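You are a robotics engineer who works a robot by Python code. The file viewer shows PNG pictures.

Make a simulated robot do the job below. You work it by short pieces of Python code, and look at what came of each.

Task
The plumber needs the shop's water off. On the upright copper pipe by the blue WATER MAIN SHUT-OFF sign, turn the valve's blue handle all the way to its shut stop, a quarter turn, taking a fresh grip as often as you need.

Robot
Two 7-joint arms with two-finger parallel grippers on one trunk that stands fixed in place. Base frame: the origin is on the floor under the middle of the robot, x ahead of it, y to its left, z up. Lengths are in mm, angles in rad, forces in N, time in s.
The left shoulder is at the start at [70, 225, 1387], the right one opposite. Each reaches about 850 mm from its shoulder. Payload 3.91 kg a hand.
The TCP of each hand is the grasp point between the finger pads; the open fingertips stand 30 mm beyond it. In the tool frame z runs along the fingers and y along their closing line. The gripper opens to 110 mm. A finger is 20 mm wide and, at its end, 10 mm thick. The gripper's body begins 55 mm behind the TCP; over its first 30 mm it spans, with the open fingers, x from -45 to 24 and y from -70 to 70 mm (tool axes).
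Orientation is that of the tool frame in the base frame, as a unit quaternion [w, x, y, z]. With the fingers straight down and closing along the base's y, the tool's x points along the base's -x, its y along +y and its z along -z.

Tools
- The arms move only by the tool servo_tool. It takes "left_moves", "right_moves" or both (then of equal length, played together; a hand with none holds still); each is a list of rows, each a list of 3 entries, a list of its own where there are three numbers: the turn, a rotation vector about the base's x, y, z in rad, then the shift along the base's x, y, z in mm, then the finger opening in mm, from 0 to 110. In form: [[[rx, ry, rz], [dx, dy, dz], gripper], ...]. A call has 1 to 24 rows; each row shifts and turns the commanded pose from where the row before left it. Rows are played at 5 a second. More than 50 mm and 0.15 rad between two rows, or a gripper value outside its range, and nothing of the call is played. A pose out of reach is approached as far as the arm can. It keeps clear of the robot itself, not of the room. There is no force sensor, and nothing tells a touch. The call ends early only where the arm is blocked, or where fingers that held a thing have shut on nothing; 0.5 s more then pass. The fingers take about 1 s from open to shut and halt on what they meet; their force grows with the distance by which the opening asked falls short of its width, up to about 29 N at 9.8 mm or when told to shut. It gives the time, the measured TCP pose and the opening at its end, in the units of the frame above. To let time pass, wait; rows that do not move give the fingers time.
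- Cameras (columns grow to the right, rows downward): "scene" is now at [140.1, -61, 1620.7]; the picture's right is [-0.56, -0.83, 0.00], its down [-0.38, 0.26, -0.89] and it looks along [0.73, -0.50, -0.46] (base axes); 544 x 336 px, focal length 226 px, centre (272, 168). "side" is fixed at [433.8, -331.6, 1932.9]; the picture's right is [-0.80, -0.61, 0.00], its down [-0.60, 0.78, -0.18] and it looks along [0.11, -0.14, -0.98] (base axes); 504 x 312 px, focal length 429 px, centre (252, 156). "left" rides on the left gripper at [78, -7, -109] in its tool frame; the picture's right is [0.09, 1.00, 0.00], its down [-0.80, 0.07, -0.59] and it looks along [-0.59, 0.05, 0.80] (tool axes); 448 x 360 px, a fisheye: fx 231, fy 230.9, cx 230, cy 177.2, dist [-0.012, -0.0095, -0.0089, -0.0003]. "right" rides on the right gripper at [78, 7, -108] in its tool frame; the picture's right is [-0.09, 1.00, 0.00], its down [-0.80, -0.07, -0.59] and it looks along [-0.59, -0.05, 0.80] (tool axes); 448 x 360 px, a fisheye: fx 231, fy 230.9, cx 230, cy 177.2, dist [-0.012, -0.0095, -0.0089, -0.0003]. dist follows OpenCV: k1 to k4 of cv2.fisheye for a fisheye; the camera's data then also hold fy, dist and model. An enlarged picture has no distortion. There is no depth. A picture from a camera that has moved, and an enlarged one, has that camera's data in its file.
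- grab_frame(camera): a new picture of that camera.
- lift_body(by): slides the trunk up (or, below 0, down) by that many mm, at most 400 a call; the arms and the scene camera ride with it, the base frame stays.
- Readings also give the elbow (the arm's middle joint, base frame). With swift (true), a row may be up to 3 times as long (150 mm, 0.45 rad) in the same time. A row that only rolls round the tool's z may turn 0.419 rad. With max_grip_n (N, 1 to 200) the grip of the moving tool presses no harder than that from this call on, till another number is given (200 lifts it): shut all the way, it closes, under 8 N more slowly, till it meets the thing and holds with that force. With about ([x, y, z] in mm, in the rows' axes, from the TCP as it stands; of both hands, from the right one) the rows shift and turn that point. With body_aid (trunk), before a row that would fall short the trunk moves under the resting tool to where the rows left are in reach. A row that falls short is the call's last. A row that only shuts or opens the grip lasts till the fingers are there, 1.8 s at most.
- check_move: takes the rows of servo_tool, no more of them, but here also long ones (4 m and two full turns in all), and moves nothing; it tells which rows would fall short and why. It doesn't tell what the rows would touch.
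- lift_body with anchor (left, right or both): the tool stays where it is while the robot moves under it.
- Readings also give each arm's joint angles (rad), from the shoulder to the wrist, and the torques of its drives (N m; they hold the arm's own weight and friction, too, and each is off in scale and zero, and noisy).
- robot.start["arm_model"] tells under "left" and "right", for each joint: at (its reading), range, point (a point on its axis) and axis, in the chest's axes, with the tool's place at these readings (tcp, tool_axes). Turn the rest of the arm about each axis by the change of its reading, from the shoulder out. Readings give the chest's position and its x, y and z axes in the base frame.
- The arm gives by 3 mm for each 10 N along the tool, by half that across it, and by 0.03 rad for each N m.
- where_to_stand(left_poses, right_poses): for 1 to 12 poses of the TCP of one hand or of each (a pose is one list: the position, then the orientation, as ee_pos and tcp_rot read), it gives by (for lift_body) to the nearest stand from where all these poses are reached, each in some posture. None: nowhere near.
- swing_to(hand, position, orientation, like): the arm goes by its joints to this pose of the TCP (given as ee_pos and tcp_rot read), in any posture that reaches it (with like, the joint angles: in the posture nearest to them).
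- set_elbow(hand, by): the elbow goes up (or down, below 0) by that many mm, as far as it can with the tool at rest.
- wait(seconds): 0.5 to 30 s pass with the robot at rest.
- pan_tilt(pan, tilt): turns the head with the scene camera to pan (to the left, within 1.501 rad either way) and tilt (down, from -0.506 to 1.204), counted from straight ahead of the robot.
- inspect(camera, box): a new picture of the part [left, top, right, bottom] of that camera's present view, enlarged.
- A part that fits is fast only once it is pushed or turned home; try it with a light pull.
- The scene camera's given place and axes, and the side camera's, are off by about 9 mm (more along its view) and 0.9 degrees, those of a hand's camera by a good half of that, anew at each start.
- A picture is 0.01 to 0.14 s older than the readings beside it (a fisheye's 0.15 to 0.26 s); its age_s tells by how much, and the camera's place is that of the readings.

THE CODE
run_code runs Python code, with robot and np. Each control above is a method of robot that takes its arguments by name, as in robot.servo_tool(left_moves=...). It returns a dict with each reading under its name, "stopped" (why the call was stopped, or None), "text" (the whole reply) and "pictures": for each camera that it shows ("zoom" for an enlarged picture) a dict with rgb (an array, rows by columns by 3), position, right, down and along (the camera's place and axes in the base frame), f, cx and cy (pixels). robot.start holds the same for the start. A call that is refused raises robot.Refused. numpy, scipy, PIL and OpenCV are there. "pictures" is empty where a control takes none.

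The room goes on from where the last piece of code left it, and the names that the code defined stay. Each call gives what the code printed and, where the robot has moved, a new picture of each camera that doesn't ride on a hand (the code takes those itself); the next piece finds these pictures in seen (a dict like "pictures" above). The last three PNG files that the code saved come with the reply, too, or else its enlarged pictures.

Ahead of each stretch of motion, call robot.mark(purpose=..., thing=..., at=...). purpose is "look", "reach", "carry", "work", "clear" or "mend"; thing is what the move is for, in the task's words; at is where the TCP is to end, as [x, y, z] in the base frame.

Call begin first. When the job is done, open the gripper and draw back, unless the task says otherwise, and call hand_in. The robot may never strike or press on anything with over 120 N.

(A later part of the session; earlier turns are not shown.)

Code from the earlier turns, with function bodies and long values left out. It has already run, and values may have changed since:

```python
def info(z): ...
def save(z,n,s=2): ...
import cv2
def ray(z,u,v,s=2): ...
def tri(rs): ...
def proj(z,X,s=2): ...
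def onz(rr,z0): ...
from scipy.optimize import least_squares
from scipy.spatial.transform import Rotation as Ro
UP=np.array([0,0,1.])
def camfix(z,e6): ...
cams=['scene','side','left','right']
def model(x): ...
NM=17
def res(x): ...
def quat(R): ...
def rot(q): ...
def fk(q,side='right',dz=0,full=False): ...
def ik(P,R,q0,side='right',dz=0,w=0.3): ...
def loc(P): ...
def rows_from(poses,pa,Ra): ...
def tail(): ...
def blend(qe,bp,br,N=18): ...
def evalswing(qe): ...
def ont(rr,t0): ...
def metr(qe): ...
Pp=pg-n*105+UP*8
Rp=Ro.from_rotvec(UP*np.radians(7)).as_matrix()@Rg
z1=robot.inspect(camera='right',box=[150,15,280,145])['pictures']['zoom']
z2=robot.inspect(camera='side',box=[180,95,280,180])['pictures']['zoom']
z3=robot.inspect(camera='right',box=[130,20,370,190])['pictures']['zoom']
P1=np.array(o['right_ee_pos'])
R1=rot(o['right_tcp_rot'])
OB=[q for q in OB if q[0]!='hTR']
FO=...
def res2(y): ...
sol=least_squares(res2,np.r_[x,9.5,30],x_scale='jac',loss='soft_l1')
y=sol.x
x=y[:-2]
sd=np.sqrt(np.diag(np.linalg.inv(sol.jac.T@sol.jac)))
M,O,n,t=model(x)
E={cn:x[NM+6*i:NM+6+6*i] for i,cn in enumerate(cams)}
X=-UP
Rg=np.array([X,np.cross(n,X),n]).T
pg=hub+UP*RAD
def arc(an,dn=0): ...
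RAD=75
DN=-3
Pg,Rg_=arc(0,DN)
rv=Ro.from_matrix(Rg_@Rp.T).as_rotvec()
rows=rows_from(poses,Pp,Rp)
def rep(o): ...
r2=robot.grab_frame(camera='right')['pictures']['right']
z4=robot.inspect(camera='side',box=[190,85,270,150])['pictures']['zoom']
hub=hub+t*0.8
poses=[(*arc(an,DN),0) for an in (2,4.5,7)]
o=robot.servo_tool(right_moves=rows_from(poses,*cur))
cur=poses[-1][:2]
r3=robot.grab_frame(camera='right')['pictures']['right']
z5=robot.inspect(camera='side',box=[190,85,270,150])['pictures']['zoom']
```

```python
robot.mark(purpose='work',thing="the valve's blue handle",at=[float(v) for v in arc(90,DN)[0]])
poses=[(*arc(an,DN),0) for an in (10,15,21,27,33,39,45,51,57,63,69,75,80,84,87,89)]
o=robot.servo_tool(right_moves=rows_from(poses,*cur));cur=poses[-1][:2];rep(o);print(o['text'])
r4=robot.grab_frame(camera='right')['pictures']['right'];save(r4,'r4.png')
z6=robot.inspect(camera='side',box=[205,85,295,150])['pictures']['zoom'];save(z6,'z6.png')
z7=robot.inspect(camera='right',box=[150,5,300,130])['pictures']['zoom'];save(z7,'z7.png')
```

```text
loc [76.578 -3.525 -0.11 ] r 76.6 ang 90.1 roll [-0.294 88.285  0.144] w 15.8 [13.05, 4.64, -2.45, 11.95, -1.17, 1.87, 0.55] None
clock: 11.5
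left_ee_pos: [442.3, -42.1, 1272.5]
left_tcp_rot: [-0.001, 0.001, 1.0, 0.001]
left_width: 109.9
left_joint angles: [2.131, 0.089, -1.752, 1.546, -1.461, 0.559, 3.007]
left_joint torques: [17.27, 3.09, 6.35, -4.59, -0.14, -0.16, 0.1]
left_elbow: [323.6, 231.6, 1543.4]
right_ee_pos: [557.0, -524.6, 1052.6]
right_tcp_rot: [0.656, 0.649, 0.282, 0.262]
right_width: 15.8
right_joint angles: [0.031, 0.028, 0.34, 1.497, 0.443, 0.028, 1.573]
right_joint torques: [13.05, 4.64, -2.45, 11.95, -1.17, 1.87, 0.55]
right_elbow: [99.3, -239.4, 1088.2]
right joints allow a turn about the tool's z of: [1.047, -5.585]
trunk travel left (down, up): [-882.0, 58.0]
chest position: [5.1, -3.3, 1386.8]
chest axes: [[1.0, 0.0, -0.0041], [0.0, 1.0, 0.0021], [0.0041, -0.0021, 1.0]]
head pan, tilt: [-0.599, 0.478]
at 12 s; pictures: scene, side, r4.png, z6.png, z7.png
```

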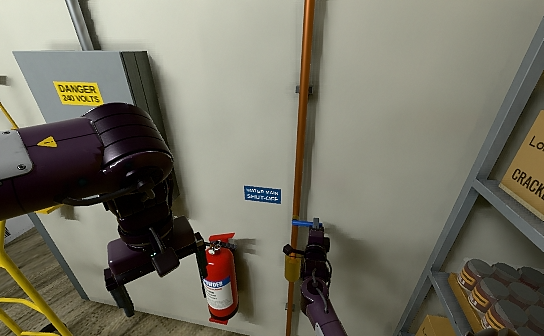

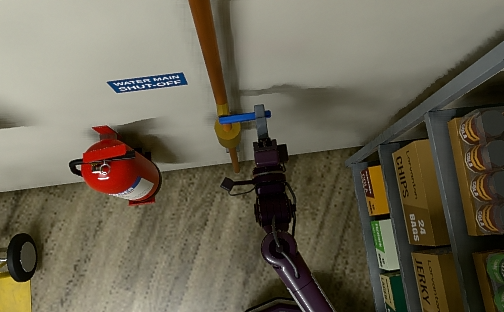

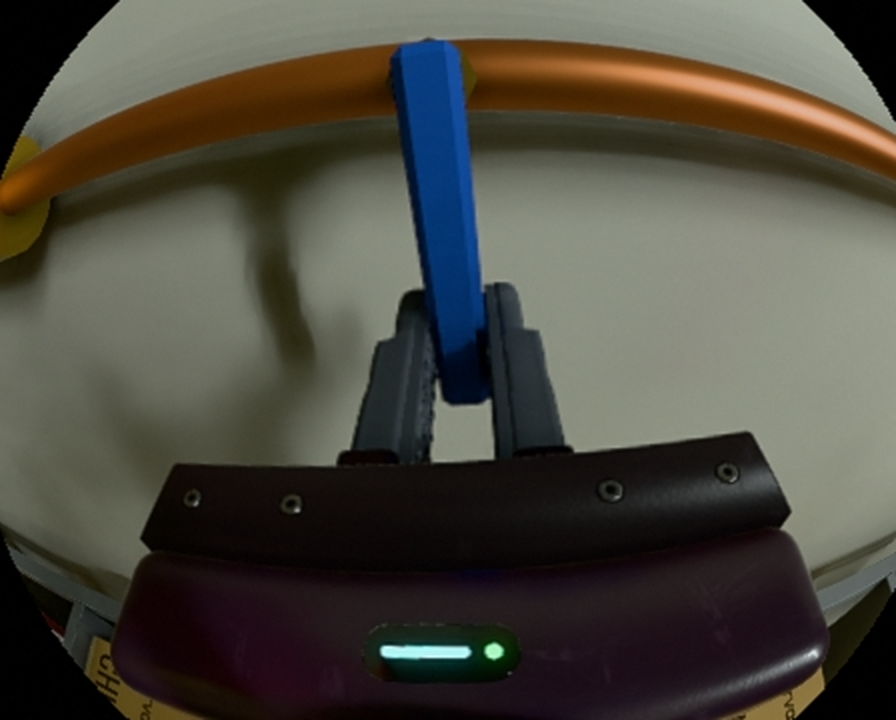

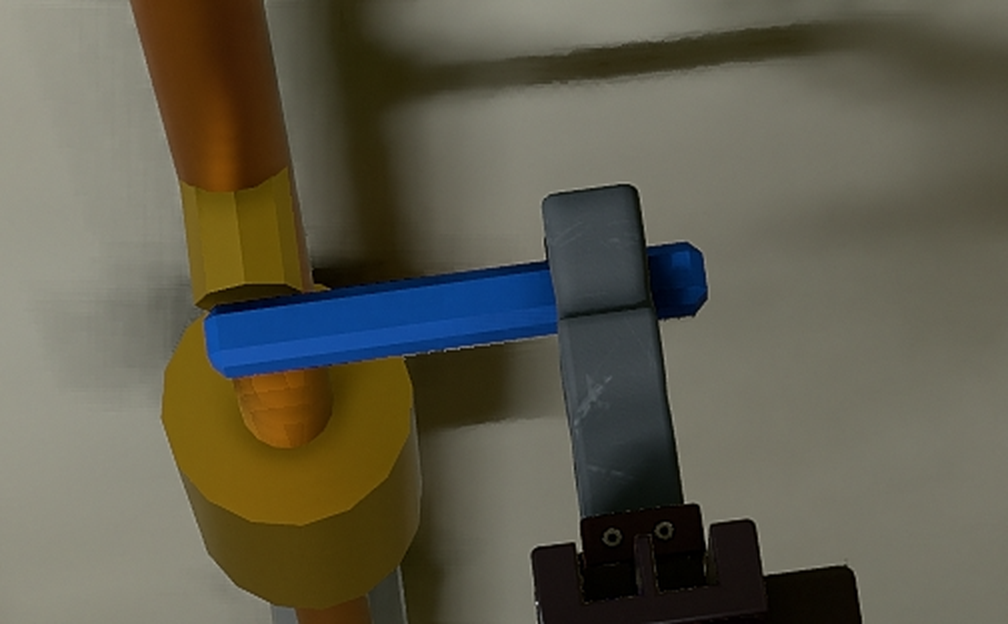

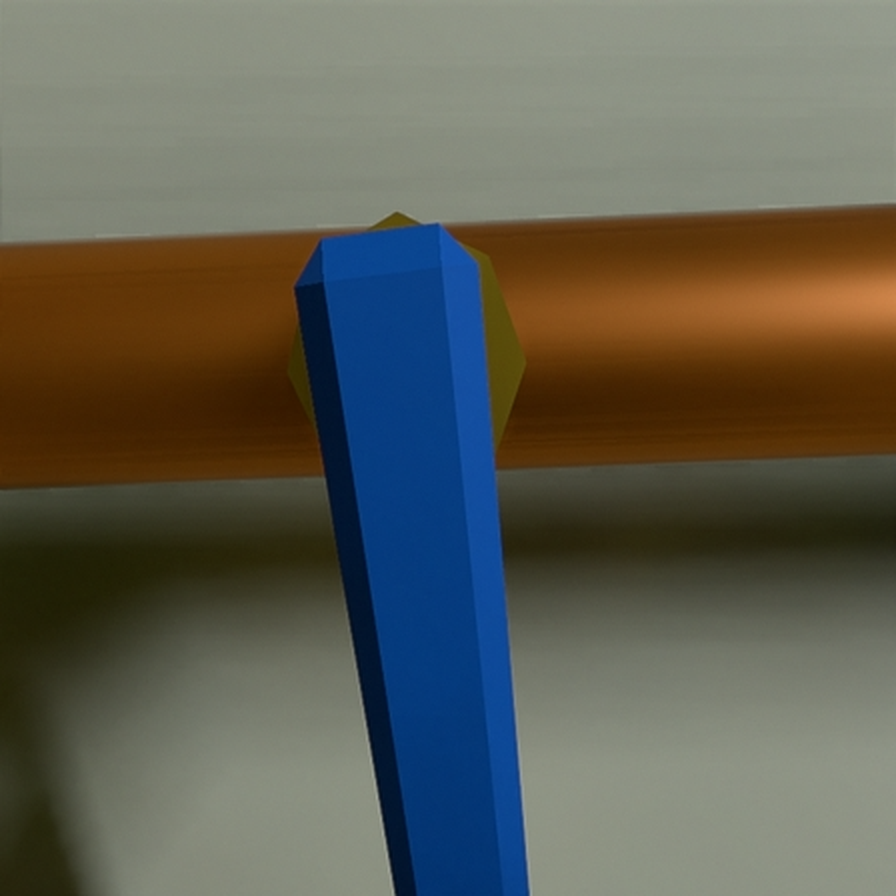

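```python
def onn(rr,d0):
    p,w=rr;return p+w*(d0-(p-hub)@n)/(w@n)
def hangle(z,rows_h,cols_p):
    zf=camfix(z,E['right']);im=z['rgb'].astype(float)+1
    bl=(im[...,2]/im.sum(2))>0.47;cu=(im[...,0]/im.sum(2))>0.46
    def ang(pts,d0):
        L=np.array([loc(onn(ray(zf,u,v,1),d0)) for u,v in pts])[:,[0,2]]
        vv=cv2.fitLine(L.astype(np.float32),cv2.DIST_L1,0,.01,.001).ravel();return (np.degrees(np.arctan2(vv[0],vv[1]))+45)%180-45
    H=[ang([(fn(np.where(bl[v])[0]),v) for v in rows_h if bl[v].any()],4) for fn in(np.min,np.max)]
    Pp_=[ang([(u,fn(np.where(cu[:,u])[0])) for u in cols_p if cu[:,u].any()],50) for fn in(np.min,np.max)]
    return np.array(H),np.array(Pp_),np.mean(H)-np.mean(Pp_)
cols=list(range(3,130))+list(range(285,445))
print(hangle(z7,range(160,445),cols))
z8=robot.inspect(camera='scene',box=[280,205,335,240])['pictures']['zoom'];save(z8,'z8.png')
```

```text
(array([87.402, 87.673], dtype=float32), array([ 1.413, -7.162], dtype=float32), np.float32(90.41211))
at 12 s; pictures: z8.png
```

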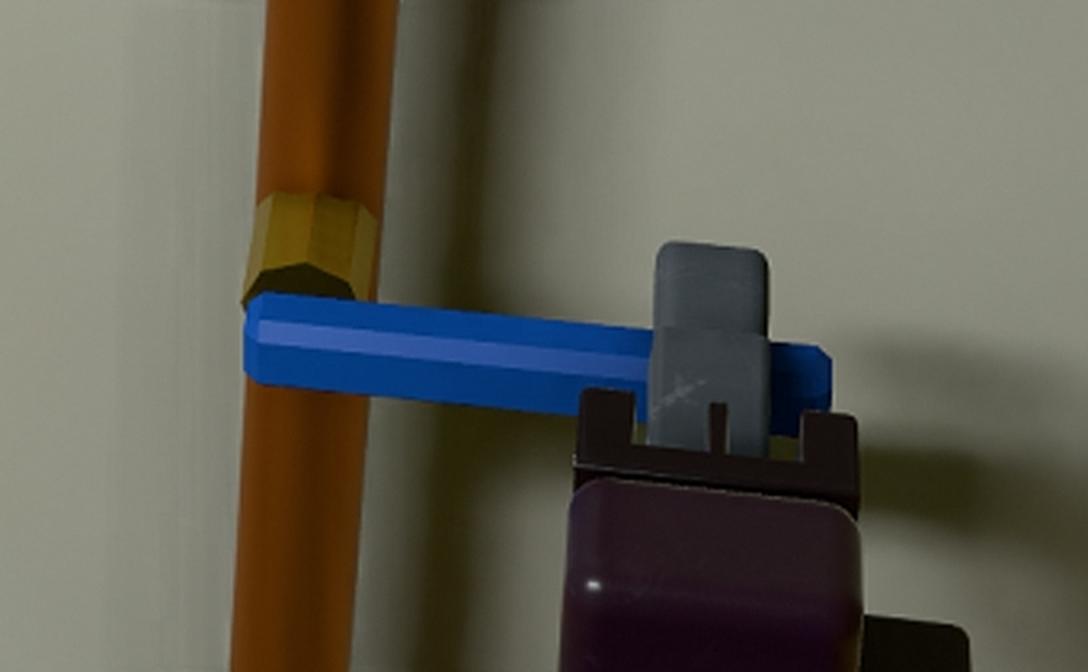

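```python
def hangle(z,rows_h=range(170,445),cols_p=cols):
    zf=camfix(z,E['right']);im=z['rgb'].astype(float)+1
    bl=(im[...,2]/im.sum(2))>0.47;cu=(im[...,0]/im[...,1])>1.35
    def ang(pts,d0):
        L=np.array([loc(onn(ray(zf,u,v,1),d0)) for u,v in pts])[:,[0,2]]
        vv=cv2.fitLine(L.astype(np.float32),cv2.DIST_L1,0,.01,.001).ravel();return (np.degrees(np.arctan2(vv[0],vv[1]))+45)%180-45
    H=[ang([(fn(np.where(bl[v])[0]),v) for v in rows_h if bl[v].any()],4) for fn in(np.min,np.max)]
    Pp_=[ang([(u,fn(np.where(cu[:,u])[0])) for u in cols_p if cu[:,u].any()],50) for fn in(np.min,np.max)]
    return np.array(H),np.array(Pp_),np.mean(H)-np.mean(Pp_)
print(hangle(z7))
robot.mark(purpose='work',thing="the valve's blue handle",at=[float(v) for v in arc(94,DN)[0]])
poses=[(*arc(an,DN),0) for an in (91,92.7,94)]
o=robot.servo_tool(right_moves=rows_from(poses,*cur));cur=poses[-1][:2];rep(o)
z9=robot.inspect(camera='right',box=[150,5,300,130])['pictures']['zoom'];save(z9,'z9.png');print(hangle(z9))
```

```text
(array([87.387, 87.687], dtype=float32), array([1.394, 1.388], dtype=float32), np.float32(86.14645))
loc [76.153 -2.394 -2.21 ] r 76.2 ang 91.7 roll [ 0.099 92.482  0.138] w 16.4 [9.62, 2.26, -1.38, 9.48, -0.9, 0.66, 0.99] None
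(array([89.824, 90.141], dtype=float32), array([-0.072, -0.058], dtype=float32), np.float32(90.04768))
at 13 s; pictures: scene, side, z9.png
```

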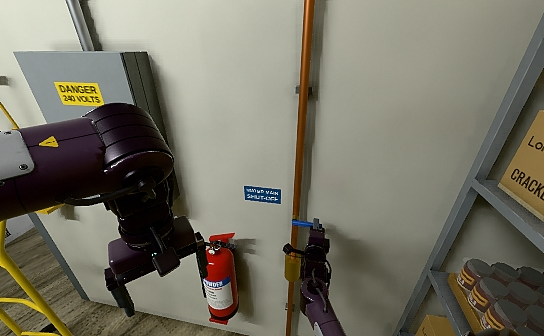

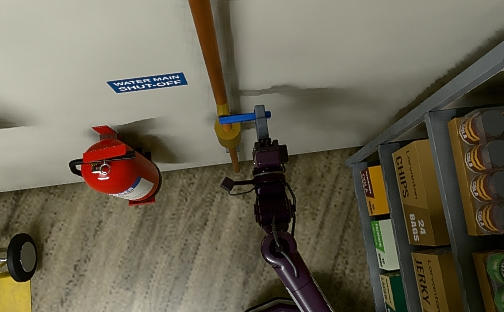

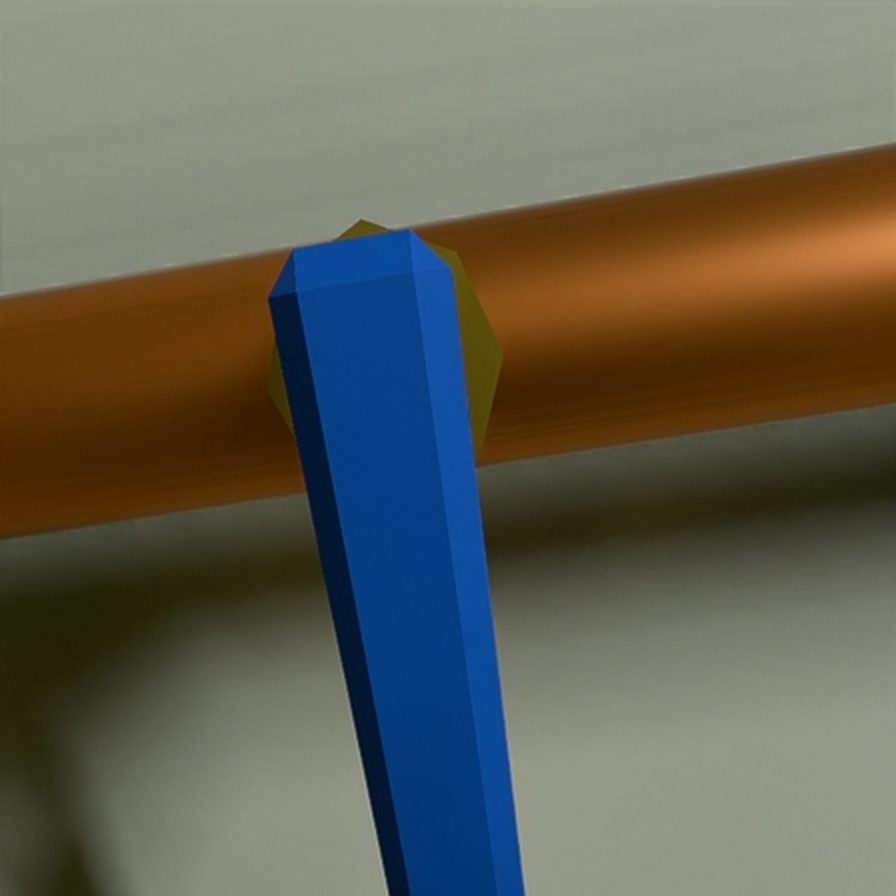

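```python
Pc,Rc=cur
Pe=Pc-n*120
poses=[(Pc,Rc,45)]+[(Pc-n*dd,Rc,gw) for dd,gw in ((12,55),(38,65),(70,75),(100,80),(120,80))]
rows=rows_from(poses,*cur)
for rw in rows: rw[0]=[0,0,0]
ck=robot.check_move(right_moves=rows)['text'];print(ck)
if 'every row' in ck:
    robot.mark(purpose='clear',thing="the valve's blue handle",at=[float(v) for v in Pe])
    o=robot.servo_tool(right_moves=rows);rep(o)
    za=robot.inspect(camera='right',box=[140,10,280,150])['pictures']['zoom'];save(za,'za.png');print(hangle(za,range(140,370),list(range(3,120))+list(range(290,445))))
    zb=robot.inspect(camera='scene',box=[235,175,345,250])['pictures']['zoom'];save(zb,'zb.png')
```

```text
every row is in reach
loc [  74.007 -122.957   -3.81 ] r 74.1 ang 92.9 roll [-0.22  94.051 -0.18 ] w 79.5 [4.84, 0.69, -0.64, 8.83, -0.14, 0.99, 0.08] None
(array([89.711, 90.145], dtype=float32), array([-0.095, -0.079], dtype=float32), np.float32(90.015))
at 15 s; pictures: scene, side, za.png, zb.png
```

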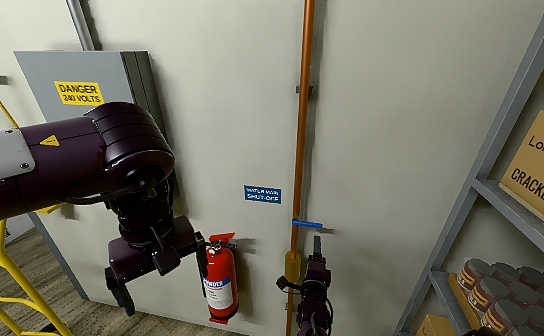

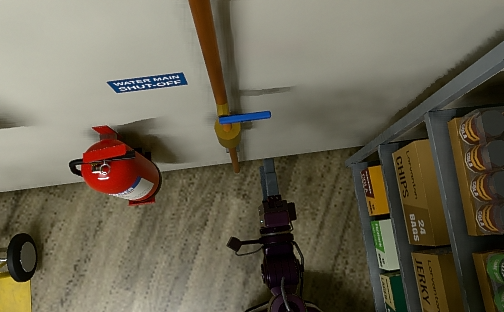

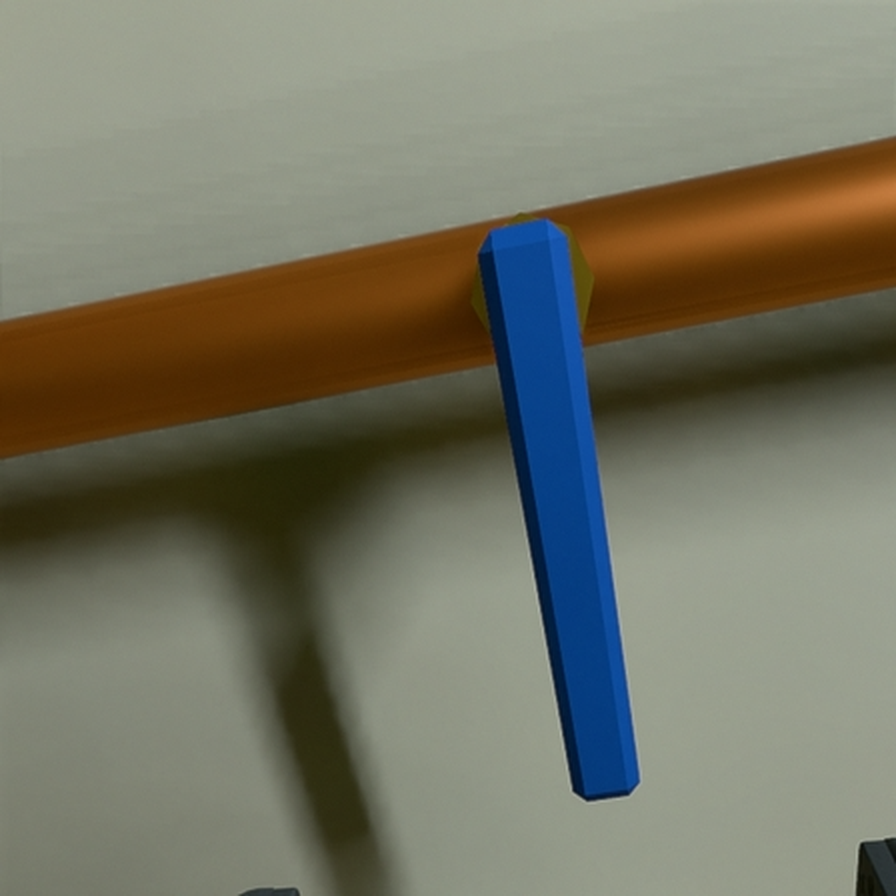

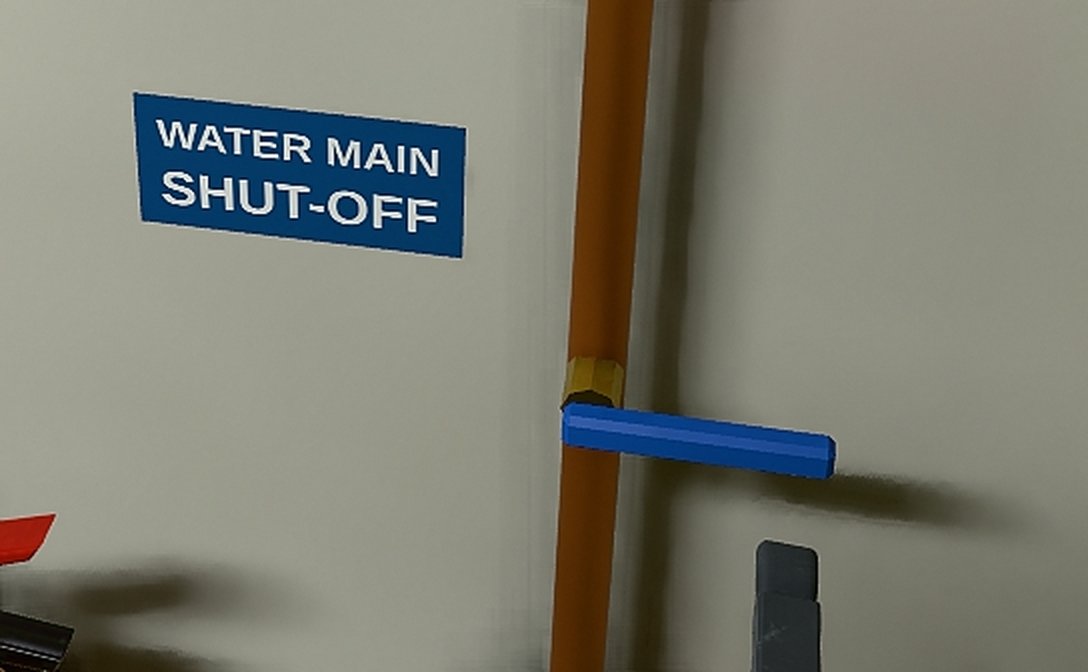

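Request:
hand_in()

```text
Handed in.
```

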